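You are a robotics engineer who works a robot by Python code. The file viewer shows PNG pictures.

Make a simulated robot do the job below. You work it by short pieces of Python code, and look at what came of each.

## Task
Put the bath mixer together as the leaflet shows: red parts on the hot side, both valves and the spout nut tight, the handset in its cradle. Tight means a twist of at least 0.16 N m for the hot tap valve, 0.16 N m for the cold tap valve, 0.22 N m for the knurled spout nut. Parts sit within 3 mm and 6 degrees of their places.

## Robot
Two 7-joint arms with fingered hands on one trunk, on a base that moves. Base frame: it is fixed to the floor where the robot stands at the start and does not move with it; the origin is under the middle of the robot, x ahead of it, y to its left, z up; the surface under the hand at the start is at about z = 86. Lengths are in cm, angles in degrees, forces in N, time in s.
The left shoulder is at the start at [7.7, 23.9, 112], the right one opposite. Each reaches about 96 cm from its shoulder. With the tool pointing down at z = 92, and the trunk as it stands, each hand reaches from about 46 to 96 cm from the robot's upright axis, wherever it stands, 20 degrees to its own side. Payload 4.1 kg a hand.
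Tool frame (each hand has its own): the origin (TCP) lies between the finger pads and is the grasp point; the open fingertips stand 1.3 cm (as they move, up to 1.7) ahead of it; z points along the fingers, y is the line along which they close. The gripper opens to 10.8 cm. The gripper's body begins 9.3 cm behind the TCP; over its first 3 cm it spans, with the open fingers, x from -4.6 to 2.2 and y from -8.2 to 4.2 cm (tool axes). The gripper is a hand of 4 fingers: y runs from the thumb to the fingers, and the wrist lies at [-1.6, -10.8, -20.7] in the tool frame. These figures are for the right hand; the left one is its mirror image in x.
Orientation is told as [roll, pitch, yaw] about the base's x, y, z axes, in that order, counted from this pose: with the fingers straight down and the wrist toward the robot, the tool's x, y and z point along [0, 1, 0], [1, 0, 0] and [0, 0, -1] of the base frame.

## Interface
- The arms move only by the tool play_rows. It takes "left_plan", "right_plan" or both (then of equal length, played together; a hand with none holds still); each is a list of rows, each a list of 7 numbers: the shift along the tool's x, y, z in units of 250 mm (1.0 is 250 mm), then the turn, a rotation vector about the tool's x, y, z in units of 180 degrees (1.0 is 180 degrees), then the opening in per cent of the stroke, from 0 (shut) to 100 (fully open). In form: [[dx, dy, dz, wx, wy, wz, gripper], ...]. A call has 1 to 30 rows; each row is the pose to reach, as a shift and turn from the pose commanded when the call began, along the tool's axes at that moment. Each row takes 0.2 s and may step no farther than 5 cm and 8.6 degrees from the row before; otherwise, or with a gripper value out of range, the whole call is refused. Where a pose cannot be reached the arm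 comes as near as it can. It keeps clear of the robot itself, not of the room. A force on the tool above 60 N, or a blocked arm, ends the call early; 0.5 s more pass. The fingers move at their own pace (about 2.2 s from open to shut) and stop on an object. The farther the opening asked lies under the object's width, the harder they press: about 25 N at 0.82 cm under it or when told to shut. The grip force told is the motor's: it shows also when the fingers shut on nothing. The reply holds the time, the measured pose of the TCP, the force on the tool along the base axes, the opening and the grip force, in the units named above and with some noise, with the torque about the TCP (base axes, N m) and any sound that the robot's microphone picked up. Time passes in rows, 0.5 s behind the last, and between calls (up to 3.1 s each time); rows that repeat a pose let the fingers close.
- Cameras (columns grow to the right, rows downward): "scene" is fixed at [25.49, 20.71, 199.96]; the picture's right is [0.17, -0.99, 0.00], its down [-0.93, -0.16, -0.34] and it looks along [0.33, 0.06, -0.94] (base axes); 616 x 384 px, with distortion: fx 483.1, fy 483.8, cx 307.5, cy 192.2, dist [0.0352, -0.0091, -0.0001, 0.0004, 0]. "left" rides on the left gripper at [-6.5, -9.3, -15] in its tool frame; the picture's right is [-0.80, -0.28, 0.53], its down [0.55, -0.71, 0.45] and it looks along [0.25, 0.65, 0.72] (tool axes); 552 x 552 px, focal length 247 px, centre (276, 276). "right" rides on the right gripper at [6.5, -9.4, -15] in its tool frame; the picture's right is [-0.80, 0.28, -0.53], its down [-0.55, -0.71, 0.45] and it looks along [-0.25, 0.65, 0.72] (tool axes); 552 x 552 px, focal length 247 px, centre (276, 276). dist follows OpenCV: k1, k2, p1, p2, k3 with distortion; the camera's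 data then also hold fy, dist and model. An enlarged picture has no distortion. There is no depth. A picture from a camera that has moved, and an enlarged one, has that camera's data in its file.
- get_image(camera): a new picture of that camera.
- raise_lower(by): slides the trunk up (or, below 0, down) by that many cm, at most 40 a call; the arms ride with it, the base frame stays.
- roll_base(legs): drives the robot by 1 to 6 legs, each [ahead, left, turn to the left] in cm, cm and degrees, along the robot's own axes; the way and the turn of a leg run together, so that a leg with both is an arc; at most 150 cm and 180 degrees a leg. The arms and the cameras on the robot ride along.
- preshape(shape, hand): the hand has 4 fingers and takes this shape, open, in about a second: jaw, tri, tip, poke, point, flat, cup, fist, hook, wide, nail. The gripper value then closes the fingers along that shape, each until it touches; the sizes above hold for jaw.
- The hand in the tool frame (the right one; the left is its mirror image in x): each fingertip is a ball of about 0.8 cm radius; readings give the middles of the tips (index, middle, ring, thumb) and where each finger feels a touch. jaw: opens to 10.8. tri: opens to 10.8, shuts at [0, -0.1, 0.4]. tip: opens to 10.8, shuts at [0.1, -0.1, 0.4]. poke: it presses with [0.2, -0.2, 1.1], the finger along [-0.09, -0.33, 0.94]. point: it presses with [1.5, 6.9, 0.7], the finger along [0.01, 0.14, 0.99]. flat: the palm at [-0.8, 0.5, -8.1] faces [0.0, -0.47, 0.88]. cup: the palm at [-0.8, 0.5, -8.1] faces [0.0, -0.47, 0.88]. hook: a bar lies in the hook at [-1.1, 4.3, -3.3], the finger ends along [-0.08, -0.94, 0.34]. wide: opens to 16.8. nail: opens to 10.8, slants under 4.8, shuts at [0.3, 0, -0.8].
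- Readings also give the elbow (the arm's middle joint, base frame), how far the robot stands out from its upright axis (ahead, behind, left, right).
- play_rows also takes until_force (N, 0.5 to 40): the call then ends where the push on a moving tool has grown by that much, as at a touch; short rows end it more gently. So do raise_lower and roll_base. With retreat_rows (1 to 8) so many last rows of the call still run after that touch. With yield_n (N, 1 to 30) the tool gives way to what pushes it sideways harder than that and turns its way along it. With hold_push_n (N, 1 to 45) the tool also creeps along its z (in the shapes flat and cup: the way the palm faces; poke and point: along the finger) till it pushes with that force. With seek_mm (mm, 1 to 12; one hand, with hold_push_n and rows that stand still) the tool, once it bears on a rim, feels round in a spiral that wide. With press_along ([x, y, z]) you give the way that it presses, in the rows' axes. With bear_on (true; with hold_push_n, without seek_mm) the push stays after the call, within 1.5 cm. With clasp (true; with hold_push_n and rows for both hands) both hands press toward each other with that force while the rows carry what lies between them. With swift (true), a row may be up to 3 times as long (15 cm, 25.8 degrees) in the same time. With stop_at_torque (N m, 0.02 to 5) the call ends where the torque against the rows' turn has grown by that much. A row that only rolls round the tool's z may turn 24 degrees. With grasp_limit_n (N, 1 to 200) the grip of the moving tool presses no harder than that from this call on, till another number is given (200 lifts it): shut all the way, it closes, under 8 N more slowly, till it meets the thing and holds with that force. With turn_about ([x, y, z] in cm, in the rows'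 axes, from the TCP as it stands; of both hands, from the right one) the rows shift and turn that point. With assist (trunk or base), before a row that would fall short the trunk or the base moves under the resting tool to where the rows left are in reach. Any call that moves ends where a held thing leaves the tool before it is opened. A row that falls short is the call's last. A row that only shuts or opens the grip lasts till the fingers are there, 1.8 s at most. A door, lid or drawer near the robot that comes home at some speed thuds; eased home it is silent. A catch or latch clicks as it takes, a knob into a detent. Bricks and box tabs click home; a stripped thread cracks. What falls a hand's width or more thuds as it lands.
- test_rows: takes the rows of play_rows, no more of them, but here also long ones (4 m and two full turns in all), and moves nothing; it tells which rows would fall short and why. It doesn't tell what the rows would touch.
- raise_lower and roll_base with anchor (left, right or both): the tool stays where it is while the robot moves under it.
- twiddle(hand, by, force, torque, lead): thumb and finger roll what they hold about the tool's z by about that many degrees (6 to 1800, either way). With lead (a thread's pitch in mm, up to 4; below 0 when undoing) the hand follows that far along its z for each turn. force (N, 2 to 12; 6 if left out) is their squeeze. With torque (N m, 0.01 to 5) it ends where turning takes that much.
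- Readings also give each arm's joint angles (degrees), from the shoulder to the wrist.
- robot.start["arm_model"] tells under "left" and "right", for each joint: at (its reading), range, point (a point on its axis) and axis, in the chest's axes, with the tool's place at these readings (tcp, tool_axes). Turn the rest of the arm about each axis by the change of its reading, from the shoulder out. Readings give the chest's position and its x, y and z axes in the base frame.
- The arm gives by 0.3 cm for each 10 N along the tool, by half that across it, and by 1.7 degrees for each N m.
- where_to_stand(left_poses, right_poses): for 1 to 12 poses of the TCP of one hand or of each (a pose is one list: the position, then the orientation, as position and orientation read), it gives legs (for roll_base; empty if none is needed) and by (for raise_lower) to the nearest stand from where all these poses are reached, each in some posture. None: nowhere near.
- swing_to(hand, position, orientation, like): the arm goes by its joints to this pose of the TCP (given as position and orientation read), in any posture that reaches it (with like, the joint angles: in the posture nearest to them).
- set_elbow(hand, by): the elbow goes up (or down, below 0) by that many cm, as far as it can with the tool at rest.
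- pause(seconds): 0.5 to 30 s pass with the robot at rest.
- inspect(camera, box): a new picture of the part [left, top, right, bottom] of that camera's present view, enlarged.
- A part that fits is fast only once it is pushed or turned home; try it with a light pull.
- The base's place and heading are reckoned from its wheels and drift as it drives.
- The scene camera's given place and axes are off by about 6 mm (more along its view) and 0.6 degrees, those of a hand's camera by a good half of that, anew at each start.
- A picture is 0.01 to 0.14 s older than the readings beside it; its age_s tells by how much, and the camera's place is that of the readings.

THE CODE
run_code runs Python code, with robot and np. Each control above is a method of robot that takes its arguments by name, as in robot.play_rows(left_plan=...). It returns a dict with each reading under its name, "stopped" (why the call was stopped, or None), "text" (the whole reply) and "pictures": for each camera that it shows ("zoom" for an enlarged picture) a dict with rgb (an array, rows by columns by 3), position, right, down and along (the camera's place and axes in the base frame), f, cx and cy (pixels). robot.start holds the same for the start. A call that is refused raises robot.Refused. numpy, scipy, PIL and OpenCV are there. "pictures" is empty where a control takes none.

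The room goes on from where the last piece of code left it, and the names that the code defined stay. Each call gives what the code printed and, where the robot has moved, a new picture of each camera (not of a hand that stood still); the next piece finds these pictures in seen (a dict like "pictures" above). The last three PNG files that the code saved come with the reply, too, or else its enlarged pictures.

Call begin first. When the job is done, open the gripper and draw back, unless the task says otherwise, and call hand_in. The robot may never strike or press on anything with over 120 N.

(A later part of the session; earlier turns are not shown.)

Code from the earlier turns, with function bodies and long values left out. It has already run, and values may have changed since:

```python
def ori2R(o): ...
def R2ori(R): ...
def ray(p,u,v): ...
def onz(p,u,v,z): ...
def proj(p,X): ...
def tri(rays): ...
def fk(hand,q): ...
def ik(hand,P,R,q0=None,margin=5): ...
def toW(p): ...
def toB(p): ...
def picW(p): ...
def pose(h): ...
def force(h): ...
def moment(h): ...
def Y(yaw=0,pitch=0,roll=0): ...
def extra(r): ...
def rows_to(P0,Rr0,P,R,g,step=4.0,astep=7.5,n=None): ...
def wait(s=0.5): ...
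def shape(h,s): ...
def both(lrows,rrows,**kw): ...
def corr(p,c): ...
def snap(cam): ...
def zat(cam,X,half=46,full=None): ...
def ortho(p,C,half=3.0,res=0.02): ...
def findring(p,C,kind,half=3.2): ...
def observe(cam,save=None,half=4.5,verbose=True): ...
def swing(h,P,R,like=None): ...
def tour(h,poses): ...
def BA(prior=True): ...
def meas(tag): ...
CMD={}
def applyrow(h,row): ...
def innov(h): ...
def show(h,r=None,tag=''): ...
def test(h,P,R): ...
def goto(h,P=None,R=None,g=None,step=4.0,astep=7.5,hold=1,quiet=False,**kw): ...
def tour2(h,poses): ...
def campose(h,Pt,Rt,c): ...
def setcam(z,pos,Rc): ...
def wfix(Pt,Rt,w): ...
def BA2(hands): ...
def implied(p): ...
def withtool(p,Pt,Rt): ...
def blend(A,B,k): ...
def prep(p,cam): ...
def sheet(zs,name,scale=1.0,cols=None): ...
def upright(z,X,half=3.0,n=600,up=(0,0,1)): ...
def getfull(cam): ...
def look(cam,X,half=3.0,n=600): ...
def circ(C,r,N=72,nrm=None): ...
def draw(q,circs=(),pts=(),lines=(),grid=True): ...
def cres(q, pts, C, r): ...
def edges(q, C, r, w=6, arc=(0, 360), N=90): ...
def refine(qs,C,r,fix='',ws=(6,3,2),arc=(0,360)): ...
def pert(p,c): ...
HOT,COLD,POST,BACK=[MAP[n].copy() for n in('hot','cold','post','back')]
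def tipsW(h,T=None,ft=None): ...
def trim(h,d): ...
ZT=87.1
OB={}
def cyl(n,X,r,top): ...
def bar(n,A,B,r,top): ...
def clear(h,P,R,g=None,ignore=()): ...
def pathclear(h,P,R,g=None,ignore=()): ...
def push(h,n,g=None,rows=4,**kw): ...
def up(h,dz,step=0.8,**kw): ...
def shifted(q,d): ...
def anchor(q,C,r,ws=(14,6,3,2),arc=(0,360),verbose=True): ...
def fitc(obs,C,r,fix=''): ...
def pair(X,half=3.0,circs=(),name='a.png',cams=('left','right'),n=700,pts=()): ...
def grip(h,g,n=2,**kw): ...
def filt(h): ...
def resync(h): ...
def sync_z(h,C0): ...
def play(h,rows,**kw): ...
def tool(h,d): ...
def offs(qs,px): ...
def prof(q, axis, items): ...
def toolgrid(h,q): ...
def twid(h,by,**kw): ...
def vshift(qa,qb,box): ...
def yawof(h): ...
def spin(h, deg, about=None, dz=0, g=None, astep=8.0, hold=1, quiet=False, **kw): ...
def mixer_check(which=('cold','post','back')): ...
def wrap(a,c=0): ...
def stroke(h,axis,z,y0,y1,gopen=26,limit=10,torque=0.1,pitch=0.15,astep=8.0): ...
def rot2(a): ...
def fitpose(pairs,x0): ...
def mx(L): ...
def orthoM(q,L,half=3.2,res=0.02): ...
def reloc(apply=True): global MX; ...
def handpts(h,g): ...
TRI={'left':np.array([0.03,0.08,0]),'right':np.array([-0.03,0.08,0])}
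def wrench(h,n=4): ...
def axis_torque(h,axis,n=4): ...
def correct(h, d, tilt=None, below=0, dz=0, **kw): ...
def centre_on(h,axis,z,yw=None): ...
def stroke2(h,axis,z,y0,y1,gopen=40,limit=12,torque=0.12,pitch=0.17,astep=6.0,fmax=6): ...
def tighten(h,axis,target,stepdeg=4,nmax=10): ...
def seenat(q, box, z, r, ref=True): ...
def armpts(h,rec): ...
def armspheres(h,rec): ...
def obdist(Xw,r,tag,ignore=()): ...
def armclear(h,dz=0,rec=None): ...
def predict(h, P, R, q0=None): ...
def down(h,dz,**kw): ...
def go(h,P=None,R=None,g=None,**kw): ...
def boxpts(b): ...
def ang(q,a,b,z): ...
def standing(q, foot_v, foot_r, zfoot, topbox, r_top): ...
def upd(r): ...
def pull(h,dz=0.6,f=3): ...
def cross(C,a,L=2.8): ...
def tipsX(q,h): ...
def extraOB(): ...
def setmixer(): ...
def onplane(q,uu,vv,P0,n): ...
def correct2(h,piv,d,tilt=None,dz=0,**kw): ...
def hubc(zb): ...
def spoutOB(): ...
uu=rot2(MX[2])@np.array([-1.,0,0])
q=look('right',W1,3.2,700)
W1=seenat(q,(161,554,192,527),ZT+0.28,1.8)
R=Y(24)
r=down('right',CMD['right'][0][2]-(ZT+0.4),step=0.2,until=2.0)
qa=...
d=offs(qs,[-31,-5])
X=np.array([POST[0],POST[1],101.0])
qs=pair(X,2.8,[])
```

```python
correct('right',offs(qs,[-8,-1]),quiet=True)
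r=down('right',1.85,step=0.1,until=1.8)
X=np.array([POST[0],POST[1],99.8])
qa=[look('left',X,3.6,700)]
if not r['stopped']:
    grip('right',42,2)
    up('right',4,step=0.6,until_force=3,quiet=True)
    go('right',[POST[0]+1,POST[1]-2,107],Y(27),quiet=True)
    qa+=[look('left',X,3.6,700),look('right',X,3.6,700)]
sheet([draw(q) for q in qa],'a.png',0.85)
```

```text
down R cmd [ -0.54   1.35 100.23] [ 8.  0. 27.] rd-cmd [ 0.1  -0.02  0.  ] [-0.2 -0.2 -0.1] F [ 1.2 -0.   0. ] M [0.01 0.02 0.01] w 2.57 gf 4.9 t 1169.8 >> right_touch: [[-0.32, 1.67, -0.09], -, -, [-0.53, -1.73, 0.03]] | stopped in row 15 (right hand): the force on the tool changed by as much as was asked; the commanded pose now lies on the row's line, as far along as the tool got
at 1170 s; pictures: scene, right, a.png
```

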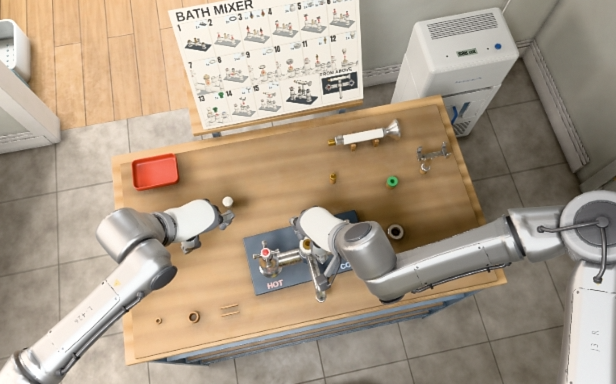

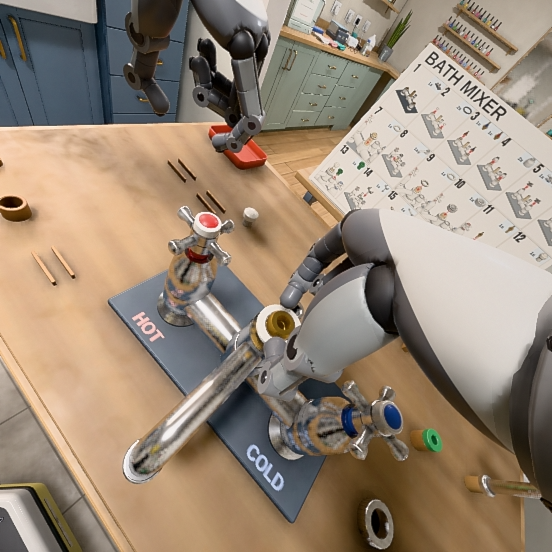

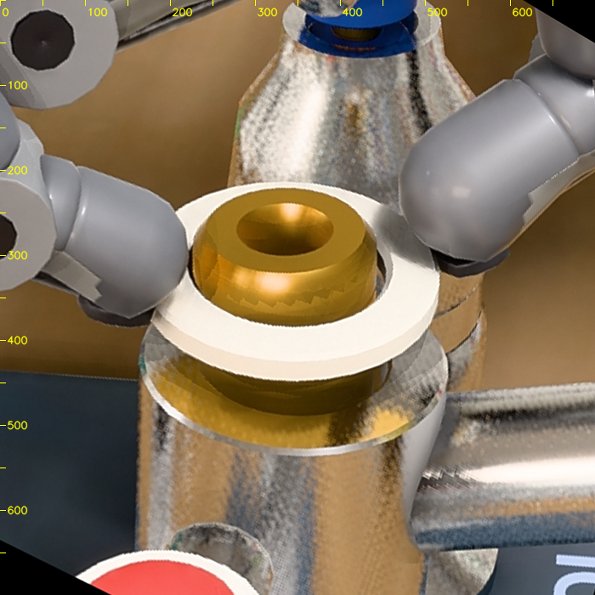

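```python
goto('right',CMD['right'][0]+[0.08,0.01,0.08],quiet=True,hold=2)
r=down('right',0.7,step=0.07,until=1.8)
qa=[look('left',X,3.6,700),look('right',X,3.6,700)]
sheet([draw(q) for q in qa],'a.png')
```

```text
down R cmd [-0.46  1.36 99.61] [ 8.  0. 27.] rd-cmd [0.12 0.11 0.04] [-0.2 -0.2 -0.1] F [-0.3 -0.3  0.3] M [0.01 0.02 0.  ] w 2.7 gf 5.3 t 1173.1 >> right_mean force: [0.04, 0.06, 0.09] | right_touch: [[-0.29, 1.78, -0.07], -, -, [-0.49, -1.65, -0.14]]
at 1173 s; pictures: scene, right, a.png
```

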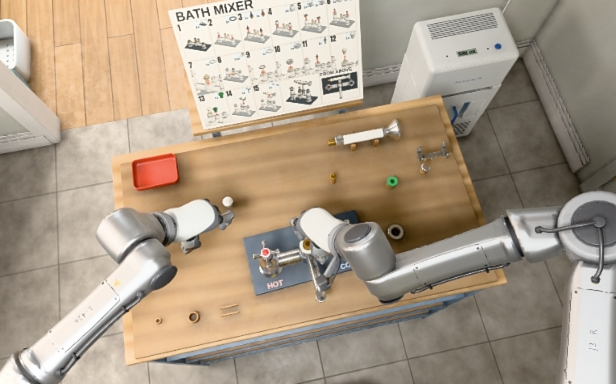

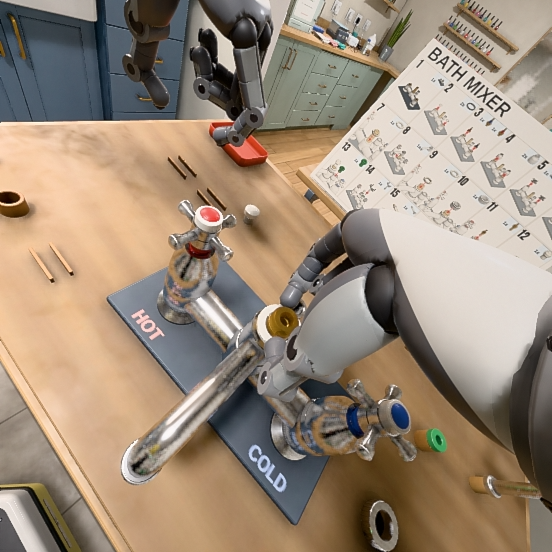

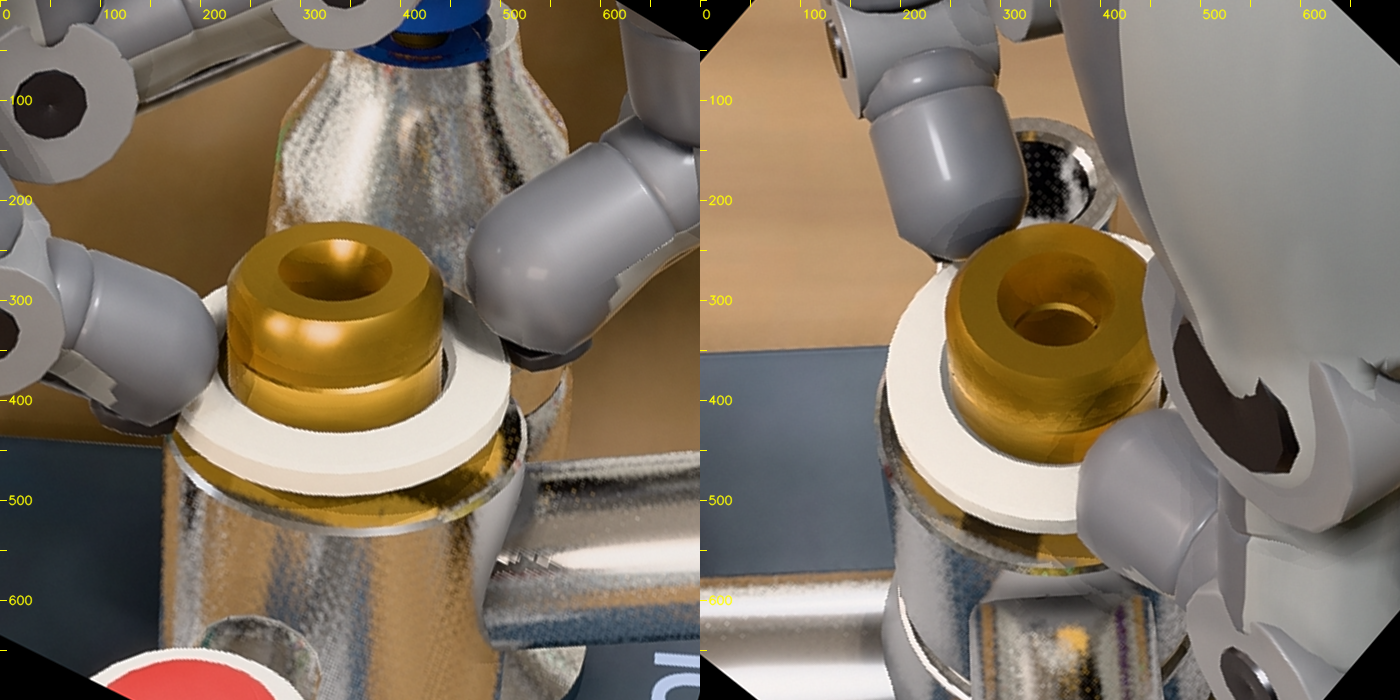

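```python
r=down('right',0.15,step=0.07,until=1.8)
grip('right',41,2)
up('right',4,step=0.6,until_force=3,quiet=True)
go('right',[POST[0]+1,POST[1]-2,107],Y(27),quiet=True)
qa=[look('left',X,3.6,600),look('right',X,3.6,600)]
NUT=np.array([1.52,-20.09,88.5])
go('right',[NUT[0],NUT[1],107],Y(45),quiet=True)
shape('right','tri'); play('right',[[0,0,0,0,0,0,50]])
go('right',[NUT[0],NUT[1],93],Y(45))
qr=look('right',NUT,3.2,600); qa.append(qr)
sheet([draw(q) for q in qa],'a.png'); reloc()
```

```text
down R cmd [-0.46  1.36 99.46] [ 8.  0. 27.] rd-cmd [ 0.09 -0.15 -0.03] [-0.2 -0.2 -0.1] F [ 0.   0.1 -0.1] M [-0.01 -0.03 -0.03] w 2.7 gf 4.9 t 1174.3 >> right_mean force: [0.03, 0.66, 0.43] | right_touch: [[-0.26, 1.83, -0.07], -, -, [-0.46, -1.73, -0.08]]
grip R cmd [-0.46  1.36 99.46] [ 8.  0. 27.] rd-cmd [ 0.09 -0.15 -0.02] [-0.2 -0.2 -0.1] F [ 0.8  0.2 -0.5] M [-0.    0.04 -0.02] w 4.33 gf 0.0 t 1175.7 >> right_mean force: [-0.18, 0.29, -0.2]
 R cmd [  1.53 -20.1   93.02] [ 0. -0. 45.] rd-cmd [ 0.06 -0.11  0.06] [0.2 0.1 0. ] F [-0.   0.4 -0.3] M [ 0.02  0.02 -0.04] w 5.47 gf 0.0 t 1184.6 
  mark H moved [0.0, -0.001] 1.0
  mark C moved [0.0, 0.001] 1.0
  mixer [-0.279, 1.312, 3.666]
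at 1185 s; pictures: scene, right, a.png
```

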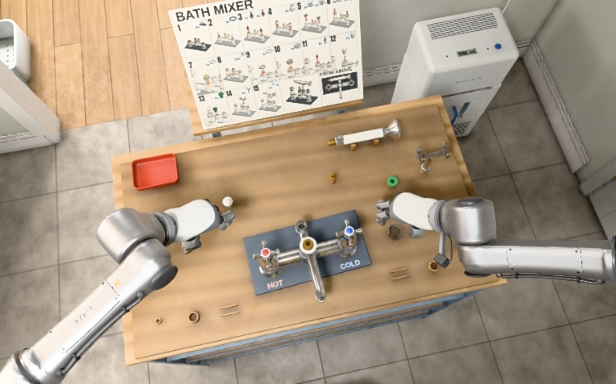

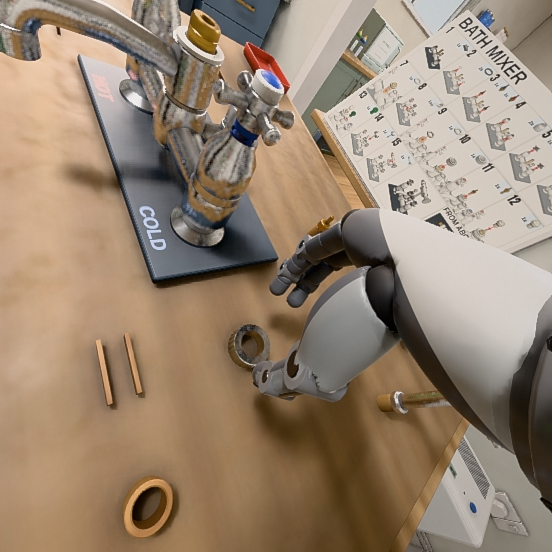

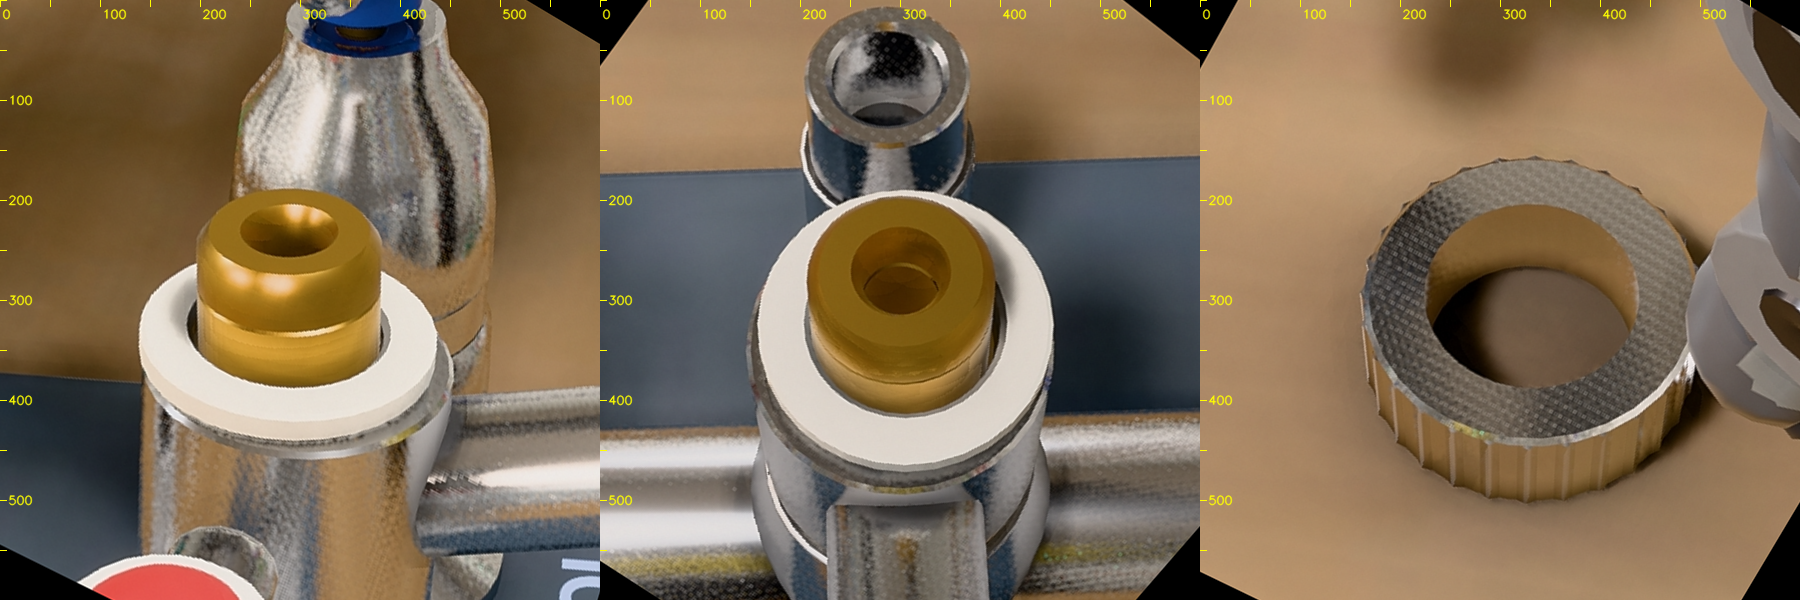

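```python
C=standing(qr,501,1.82,ZT,(163,500,157,445),1.8); print(C)
NUT=seenat(qr,(224,439,204,388),C[2],1.15)
prof(qr,NUT,{'foot':(168,490,501)})
print(clear('right',[NUT[0],NUT[1],88.3],Y(45),48,ignore=('nut',)))
```

```text
[  1.7  -20.41  88.39]
  seen [  1.68 -20.39  88.38] r 1.152 res 0.0028
   foot z 87.10 r 1.811
[(4.63, 'sleeveB', 'thumb2'), (4.9, 'railG', 'thumb1'), (5.65, 'cold', 'index1')]
at 1185 s; pictures: none, as the robot has not moved
```

```python
centre_on('right',NUT,92.5); play('right',[[0,0,0,0,0,0,46]])
r=down('right',CMD['right'][0][2]-88.38,step=0.25,until=2.5)
qa=[look('right',NUT,4,600)]
if not r['stopped']:
    grip('right',0,3,grasp_limit_n=12)
    qa.append(look('right',NUT,4,600))
    up('right',2.5,step=0.5)
    qa.append(look('right',CMD['right'][0],4,600))
sheet([draw(q) for q in qa],'a.png')
```

```text
down R cmd [  1.61 -20.43  88.39] [ 0. -0. 45.] rd-cmd [ 0.08 -0.09  0.06] [0.2 0.1 0. ] F [-0.4  0.1  1.9] M [-0.02 -0.03 -0.01] w 4.99 gf 0.1 t 1190.7 >> right_mean force: [-0.16, -0.34, 1.94] | right_touch: [[1.45, 3.33, 1.32], [-1.42, 3.14, 1.28], -, [0.15, -3.63, 1.3]]
grip R cmd [  1.61 -20.43  88.39] [ 0. -0. 45.] rd-cmd [ 0.08 -0.07  0.1 ] [ 0.1  0.1 -0. ] F [0.9 0.5 3.5] M [-0.03  0.    0.01] w 3.01 gf 1.9 t 1191.8 >> right_mean force: [0.24, -0.23, 2.88] | right_touch: [[1.03, 1.92, 1.0], [-0.7, 1.46, 0.69], -, [-0.03, -2.47, 0.87]]
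 R cmd [  1.61 -20.43  90.89] [ 0. -0. 45.] rd-cmd [ 0.01 -0.02 -0.  ] [0.2 0.1 0. ] F [0.4 0.1 0.3] M [-0.01  0.   -0.01] w 2.73 gf 11.9 t 1193.5 >> right_touch: [[0.79, 1.58, 0.4], [-0.57, 1.33, 0.37], -, [-0.14, -1.98, 0.31]]
at 1194 s; pictures: scene, right, a.png
```

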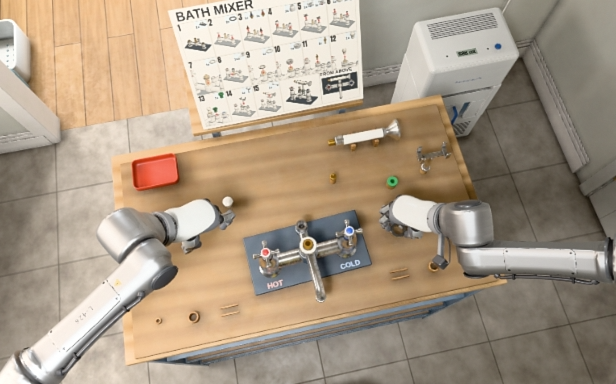

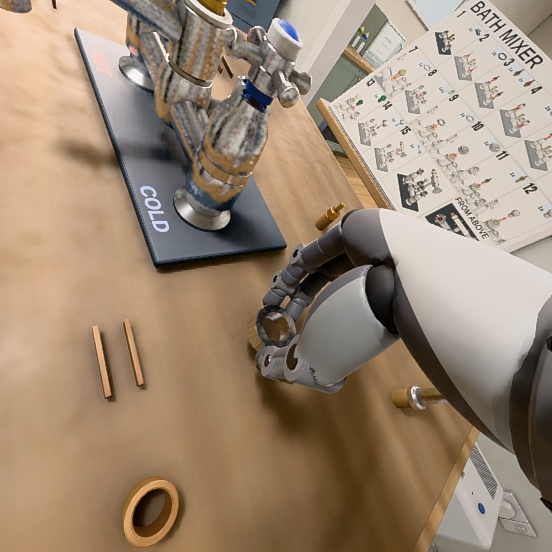

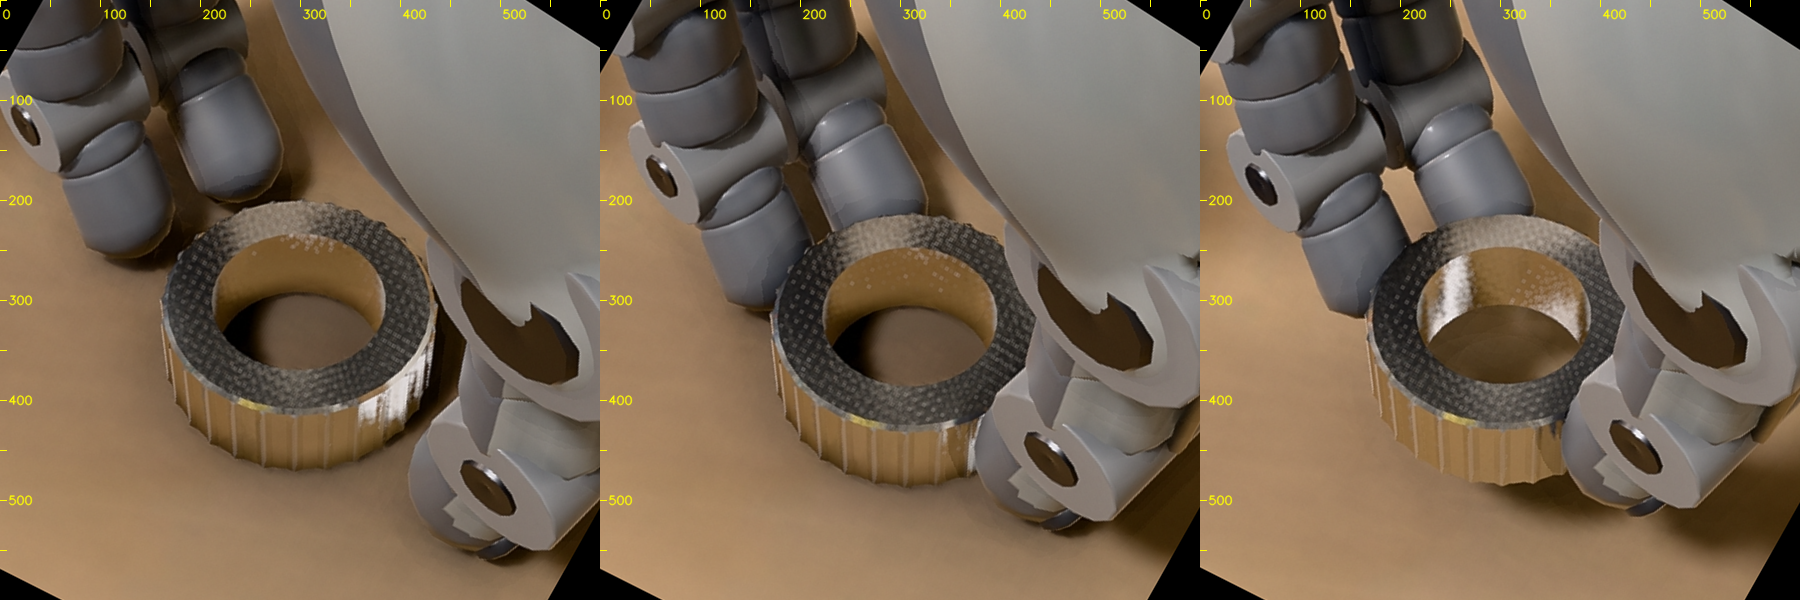

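```python
del OB['nut']
Cn=seenat(qa[2],(217,390,247,383),CMD['right'][0][2]+0.0,1.15); NT=CMD['right'][1].T@(Cn-CMD['right'][0]); print(NT)
go('right',[1.6,-20.4,107],quiet=True,step=2.5)
R=Y(55); P=np.array([POST[0],POST[1],107])-R@np.r_[NT[:2],0]
go('right',P,R,quiet=True,step=2.5)
go('right',P-[0,0,4.2],R,step=0.8,ignore=('post',),until_force=2)
X=np.array([POST[0],POST[1],101.4])
qs=pair(X,3.0,[(POST,1.07)])
print([q['right'] for q in qs])
```

```text
seen [  1.37 -20.53  90.92] r 1.151 res 0.0033
[ 0.11 -0.24 -0.02]
 R cmd [ -0.05   1.47 102.8 ] [ 0. -0. 55.] rd-cmd [ 0.03  0.2  -0.  ] [0.3 0.  0. ] F [-0.1  0.4 -1.5] M [-0.01  0.03 -0.01] w 2.71 gf 12.1 t 1201.2 >> right_touch: [[0.75, 1.47, 0.4], [-0.61, 1.23, 0.38], -, [-0.11, -1.92, 0.35]]
[array([-0.98, -0.18,  0.  ]), array([ 0.33, -0.94,  0.  ])]
at 1201 s; pictures: scene, right, a.png
```

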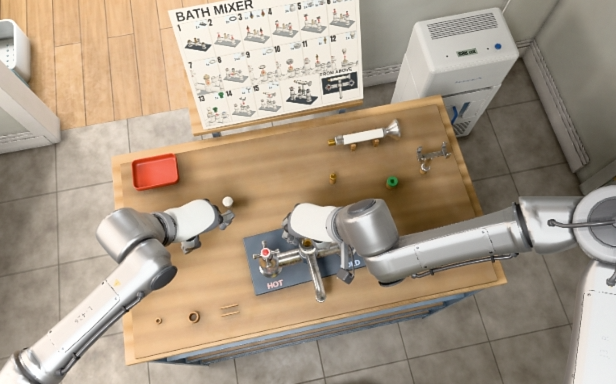

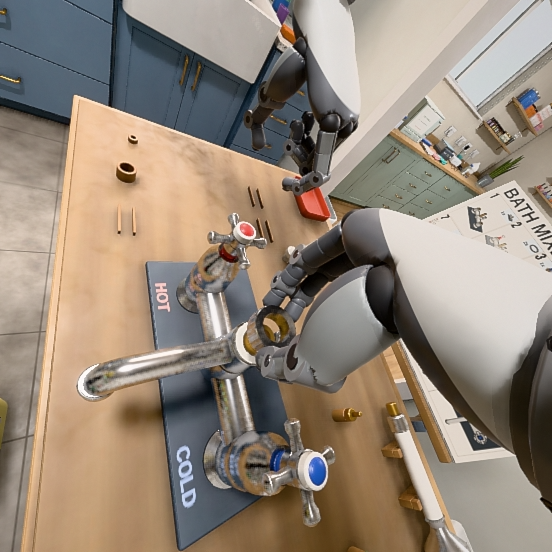

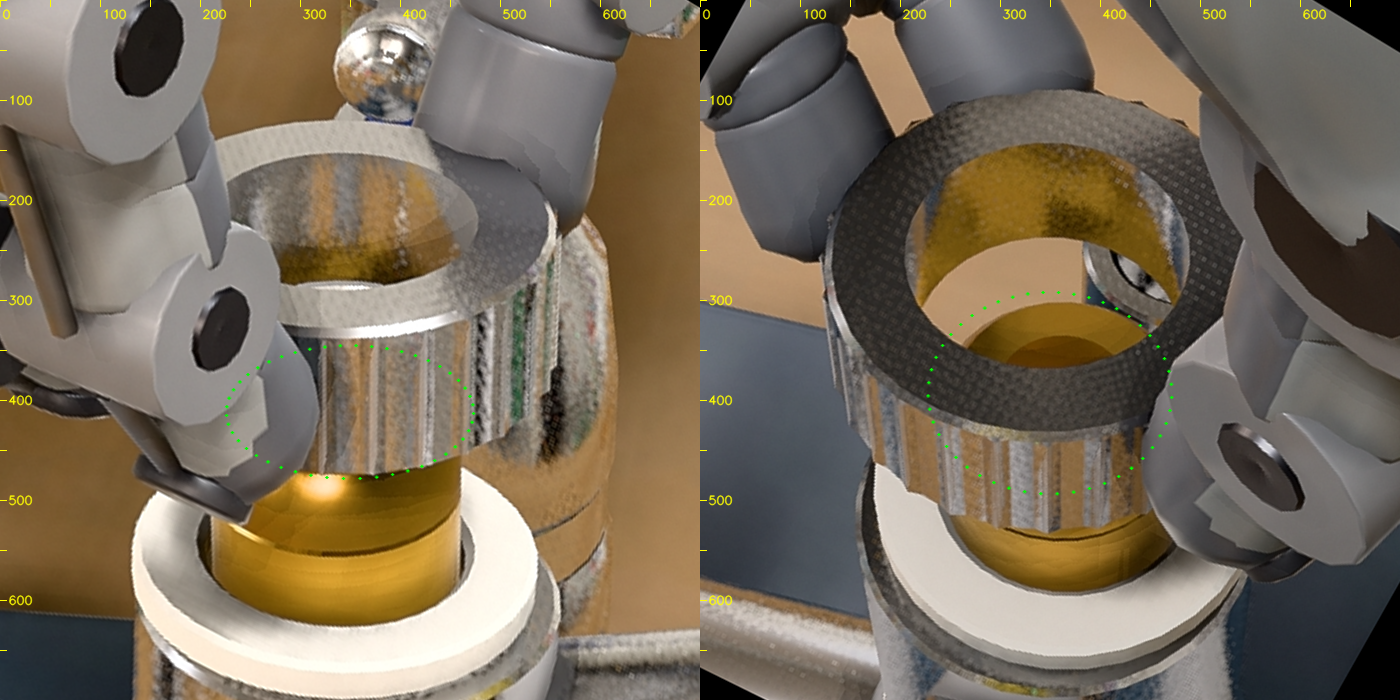

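```python
d=offs(qs,[3,-3]); t=offs(qs,[4,-9])/1.28; print(d,t)
correct('right',d,tilt=t[:2],below=1.28,dz=-0.3,quiet=True)
r=down('right',1.6,step=0.08,until=2.2)
X=np.array([POST[0],POST[1],100.6])
qs=pair(X,3.0,[])
```

```text
[-0.03  0.02  0.  ] [-0.04  0.05  0.  ]
down R cmd [  0.03   1.39 101.16] [ 3.4 -1.2 55. ] rd-cmd [-0.03 -0.03  0.  ] [-0.2  0.1  0. ] F [ 0.   0.3 -1.2] M [-0.06 -0.02  0.  ] w 2.67 gf 12.3 t 1207.1 >> right_touch: [[0.73, 1.44, 0.41], [-0.58, 1.32, 0.41], -, [-0.15, -1.89, 0.31]] | stopped in row 18 (right hand): the force on the tool changed by as much as was asked; the commanded pose now lies on the row's line, as far along as the tool got
at 1207 s; pictures: scene, right, a.png
```

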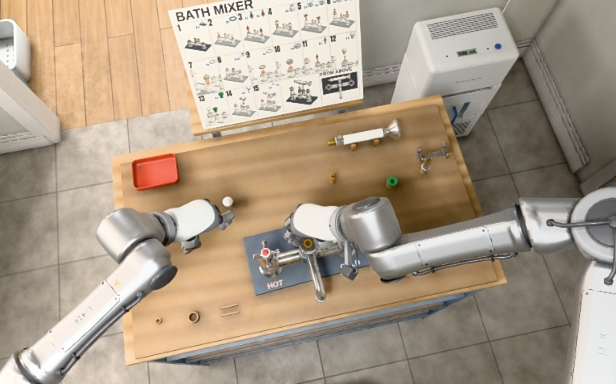

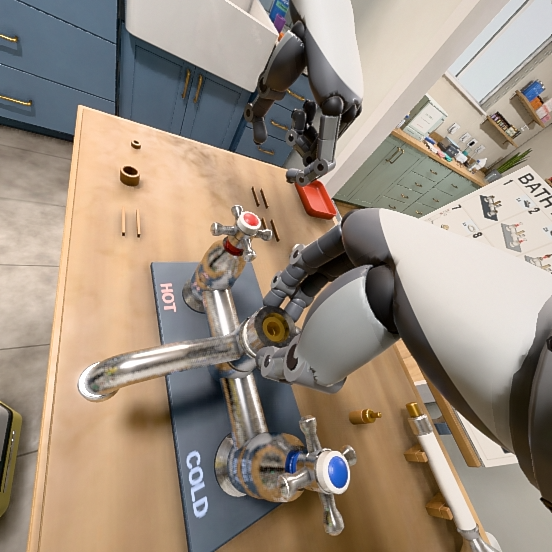

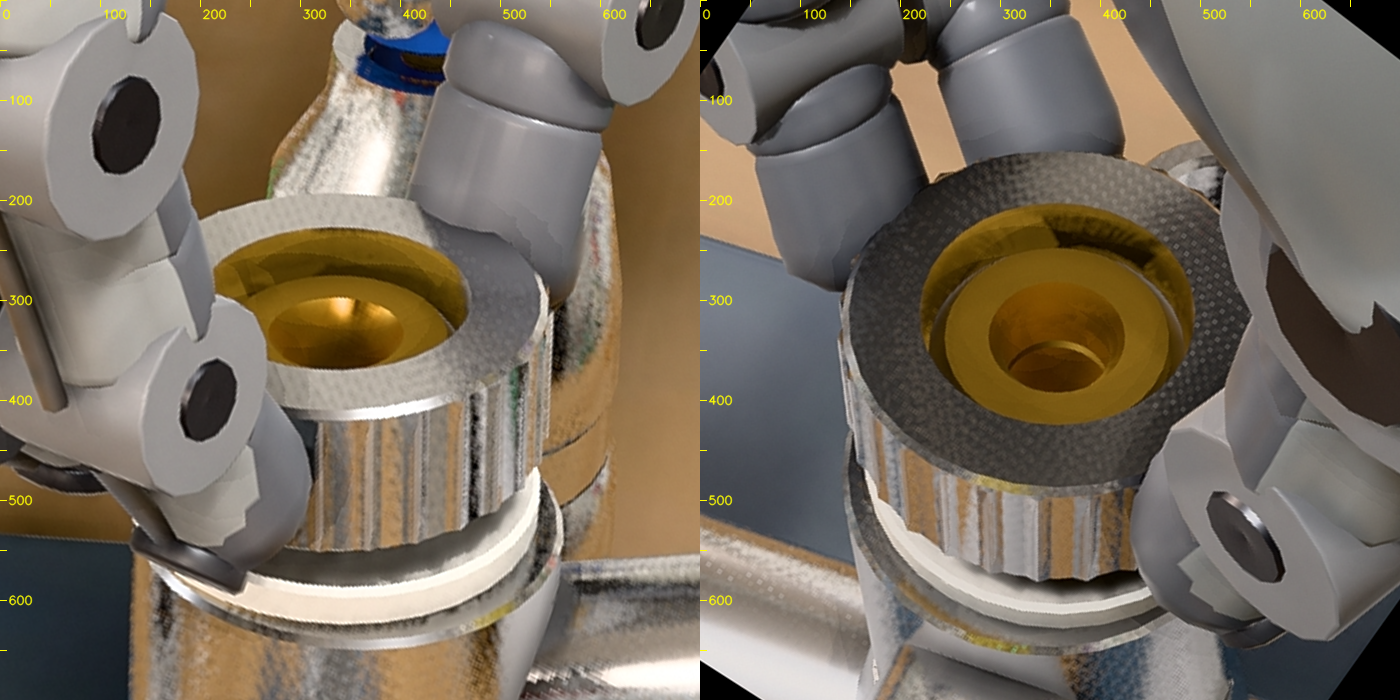

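```python
AX=CMD['right'][0]+tool('right',[NT[0],NT[1],0.5]); print(AX)
down('right',0.06,step=0.03,until=4)
r=spin('right',-90,about=AX,dz=-0.05,astep=5,stop_at_torque=0.1,until_force=5,hold=2)
print(axis_torque('right',AX))
qs=pair(X,3.0,[])
```

```text
[ -0.22   1.27 100.66]
down R cmd [  0.03   1.39 101.1 ] [ 3.4 -1.2 55. ] rd-cmd [-0.03 -0.04  0.06] [-0.2  0.1  0. ] F [-1.4 -0.1 -1.3] M [-0.03  0.02  0.02] w 2.67 gf 11.6 t 1208.4 >> right_mean force: [-0.58, -0.67, -0.92] | right_touch: [[0.8, 1.35, 0.37], [-0.59, 1.29, 0.47], -, [-0.06, -1.91, 0.31]]
spin R cmd [ -0.11   1.03 101.05] [  3.4  -1.2 -35. ] rd-cmd [ 0.02 -0.03  0.09] [0.  0.2 0. ] F [-1.2 -1.6  0.3] M [0.   0.01 0.  ] w 2.79 gf 8.4 t 1212.9 >> right_mean force: [-0.77, -1.53, -0.11] | right_touch: [[0.71, 1.28, 0.47], [-0.6, 1.33, 0.34], -, [-0.12, -1.94, 0.35]]
(array([-1.07, -0.77,  0.24]), np.float64(0.031516428844006766))
at 1215 s; pictures: scene, right, a.png
```

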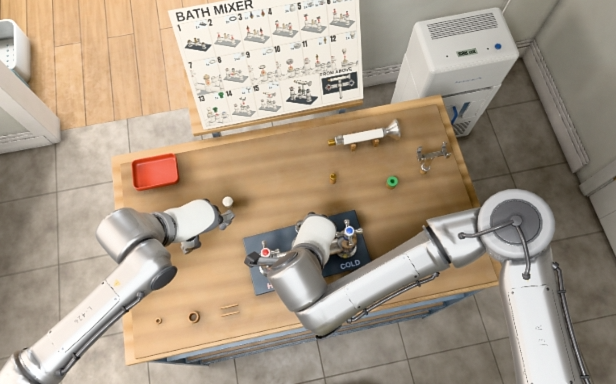

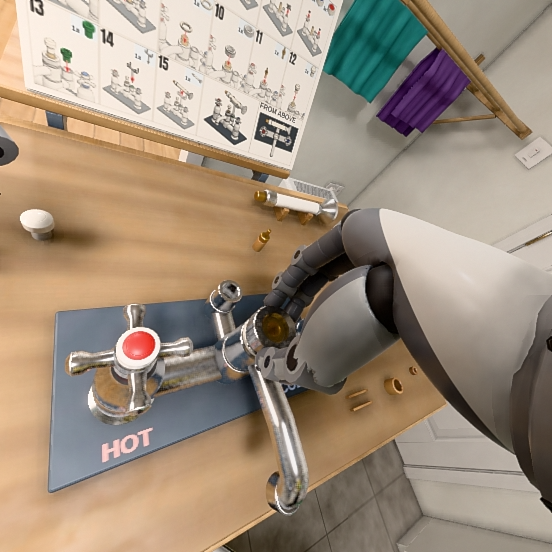

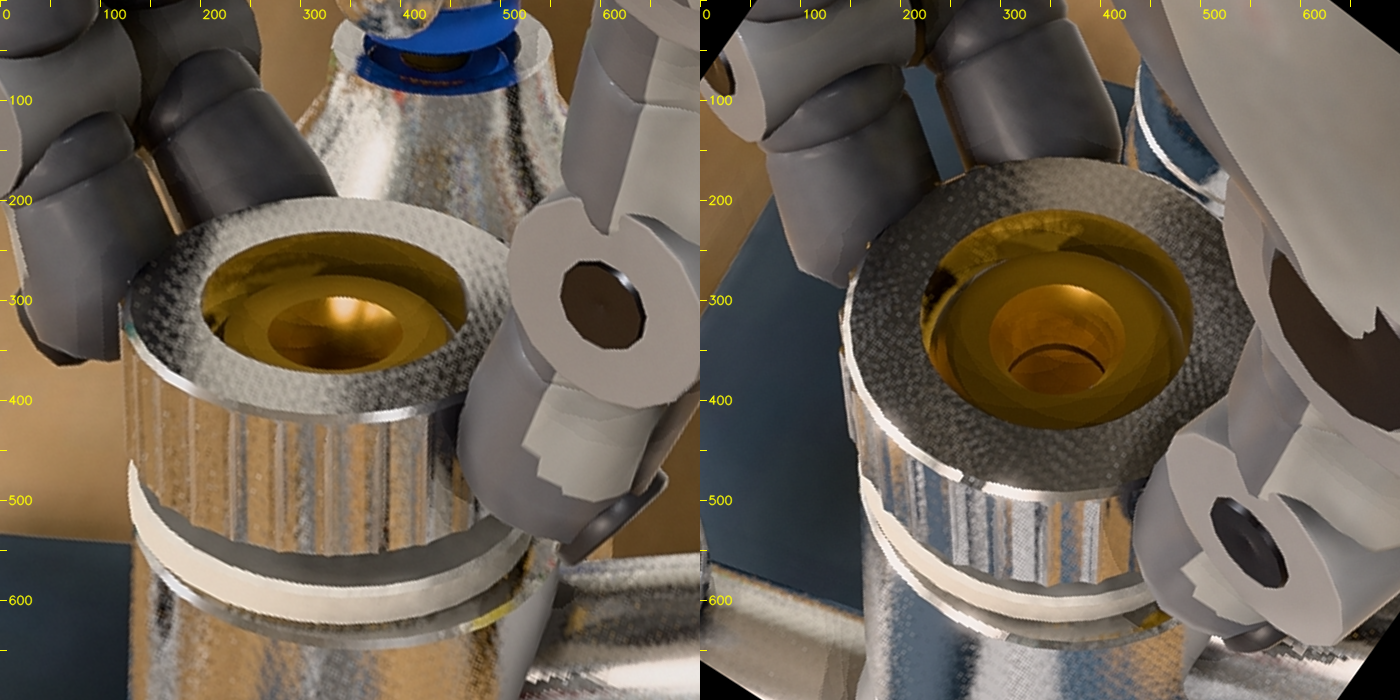

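```python
TRI0={k:v.copy() for k,v in TRI.items()}
TRI['right']=np.array([0.08,-0.15,0])
AX=AX+[-0.03,-0.03,0]
qa=[look('left',X,3.0,600)]
z=101.02
for k in range(2):
    r=stroke2('right',AX,z,65,-35,gopen=42,limit=12,torque=0.1,pitch=0.18); z-=0.05
    qa.append(look('left',X,3.0,600))
    if r['stopped']: break
sheet([draw(q) for q in qa],'a.png')
```

```text
closed w 2.43 F [0.38 0.46 0.29]
   stroke done F [-1.12 -3.81  1.04] Mz 0.01 w 2.42
   closed w 2.8 F [0.27 0.05 0.09]
   stroke done F [-1.23 -3.03  0.02] Mz 0.06 w 2.71
at 1239 s; pictures: scene, right, a.png
```

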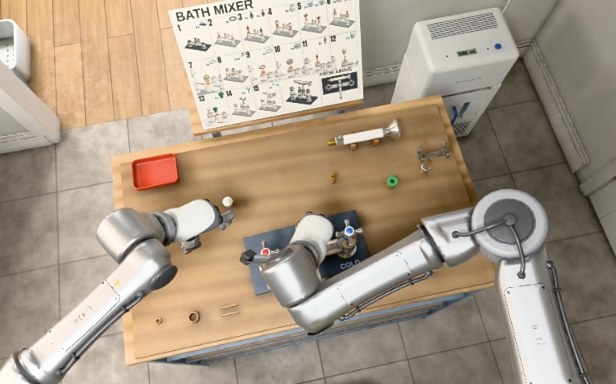

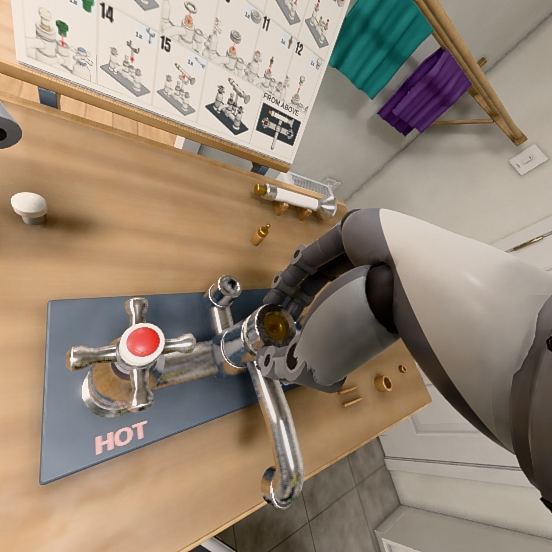

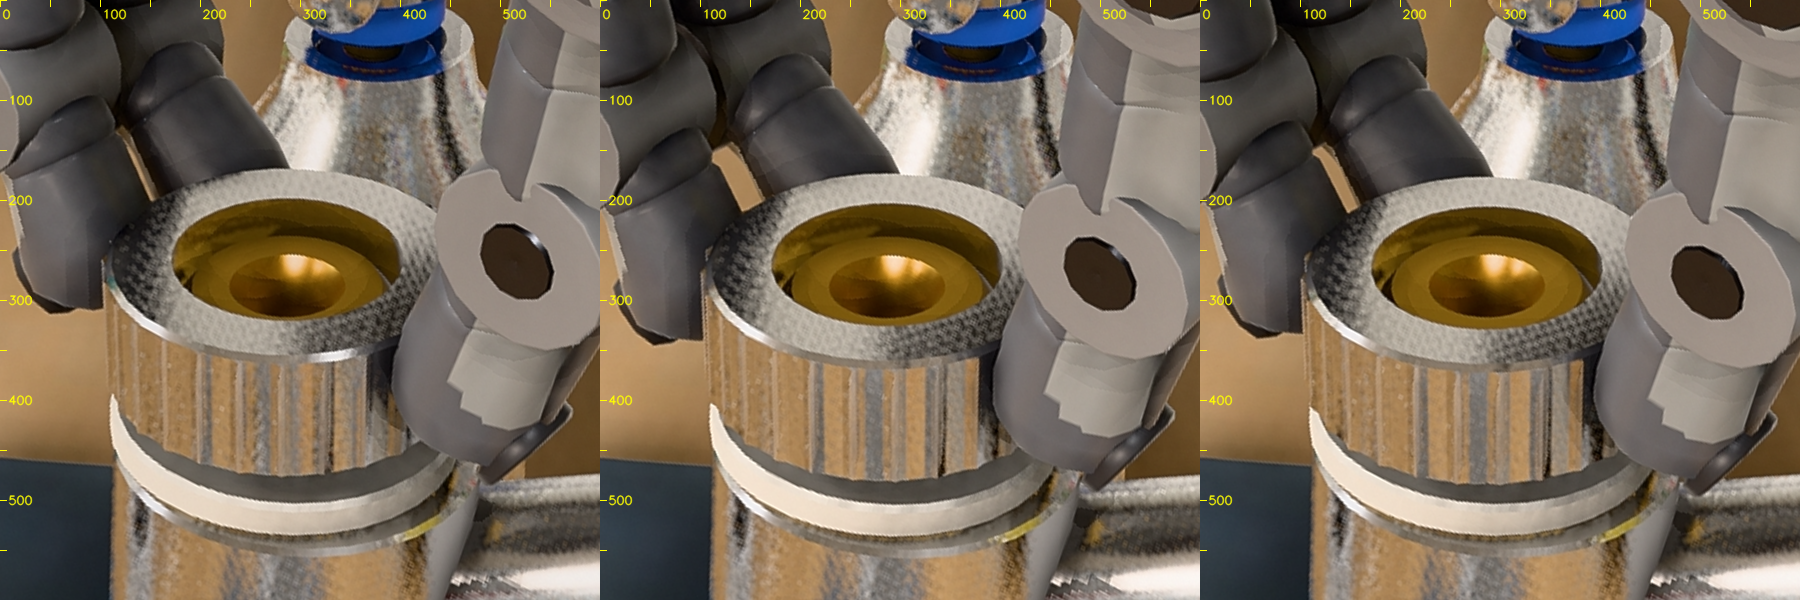

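```python
def adapt(h,deg,gain=0.018):
    global AX
    F=wrench(h,3)[0]; R2=rot2(deg)[:2,:2]; e=np.linalg.solve(np.eye(2)-R2,-F[:2]*gain); AX=AX-np.r_[e,0]; print('   F',F,'axis',AX)
adapt('right',-100)
qa=[]
for k in range(3):
    r=stroke2('right',AX,z,65,-35,gopen=42,limit=12,torque=0.1,pitch=0.18); z-=0.05
    qa.append(look('left',X,3.0,600))
    if r['stopped']: break
    adapt('right',-100,0.012)
sheet([draw(q) for q in qa],'a.png')
```

```text
F [-1.49 -3.12 -0.03] axis [ -0.29   1.23 100.66]
   closed w 2.64 F [ 0.14 -0.19  0.2 ]
   stroke done F [-2.55 -0.62 -0.19] Mz 0.03 w 2.67
   F [-2.57 -0.72  0.01] axis [ -0.3    1.23 100.66]
   closed w 2.48 F [ 0.24  0.01 -0.01]
   stroke done F [-0.39 -1.37  0.34] Mz 0.07 w 2.63
   F [-0.27 -1.22  0.03] axis [ -0.31   1.23 100.66]
   closed w 2.59 F [ 0.4  -0.19  0.3 ]
   stroke done F [-0.64 -0.01  0.23] Mz 0.02 w 2.59
   F [-0.67 -0.02  0.24] axis [ -0.32   1.23 100.66]
at 1279 s; pictures: scene, a.png
```

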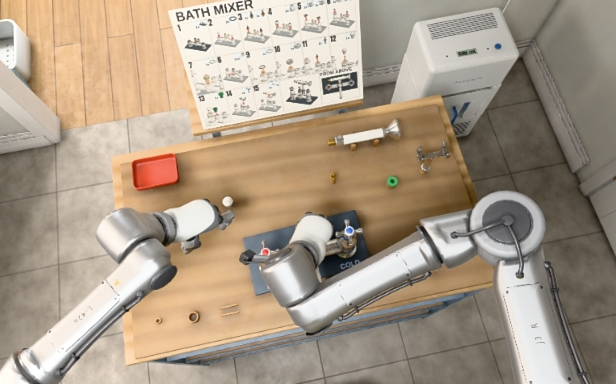

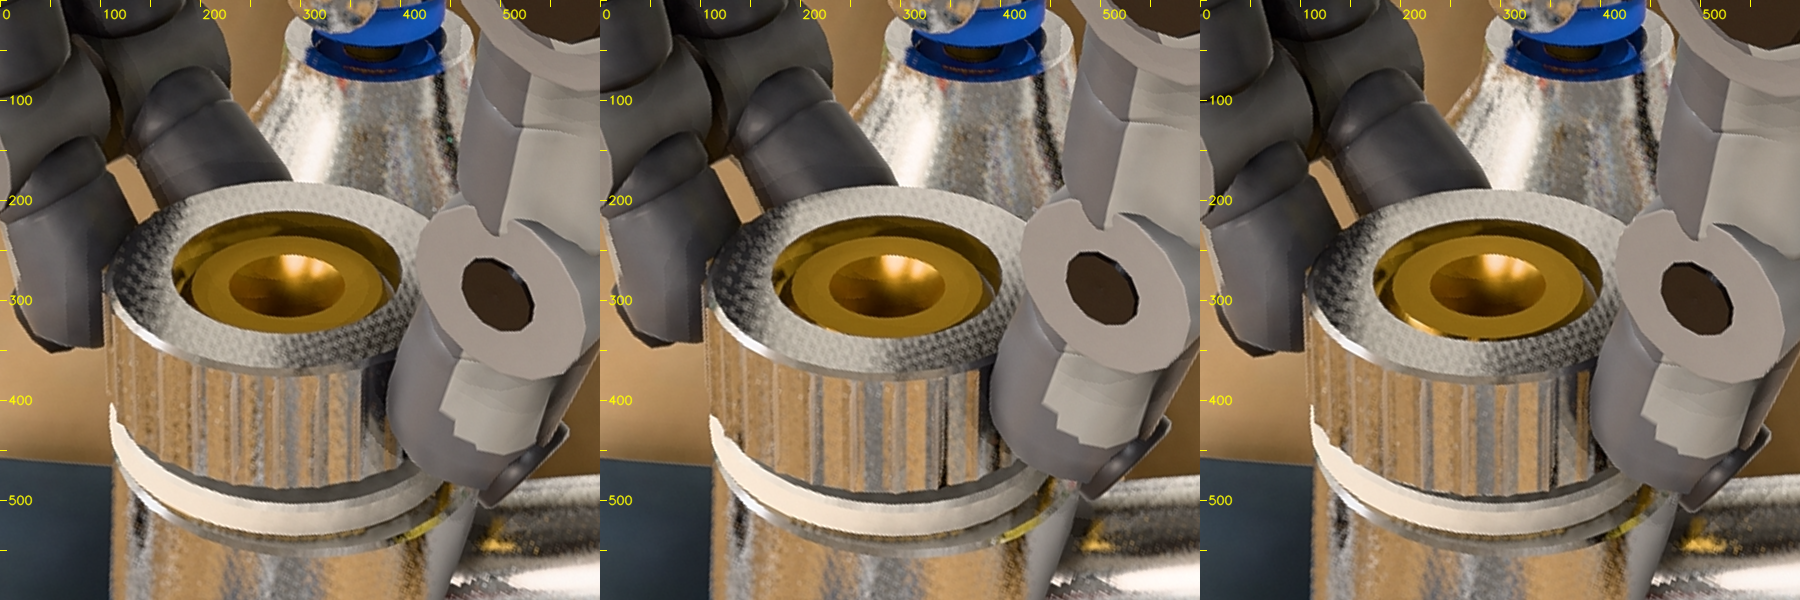

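```python
Tp=np.r_[(POST+uu*10.7)[:2],96.2]
def spoutpic(): return draw(look('scene',Tp,2.5,600),[(Tp,1.08)])
qa=[];qb=[]
z=100.77
for k in range(3):
    r=stroke2('right',AX,z,65,-35,gopen=42,limit=12,torque=0.1,pitch=0.18); z=max(z-0.04,100.7)
    qa.append(draw(look('left',X,3.0,600))); qb.append(spoutpic())
    if r['stopped']: break
    adapt('right',-100,0.012)
sheet(qa+qb,'a.png',cols=len(qa))
```

```text
closed w 2.87 F [0.17 0.82 0.04]
   stroke done F [3.63 0.29 0.35] Mz 0.03 w 2.65
   F [ 3.24 -0.25  0.5 ] axis [ -0.3    1.21 100.66]
   closed w 2.5 F [0.12 0.12 0.28]
   stroke done F [ 0.02  1.9  -0.12] Mz 0.04 w 2.65
   F [0.18 2.63 0.01] axis [ -0.28   1.23 100.66]
   closed w 2.55 F [ 0.3  -0.18  0.08]
   stroke done F [-1.27 -2.89  0.18] Mz 0.02 w 2.56
   F [-1.23 -2.75 -0.06] axis [ -0.3    1.22 100.66]
at 1319 s; pictures: scene, a.png
```

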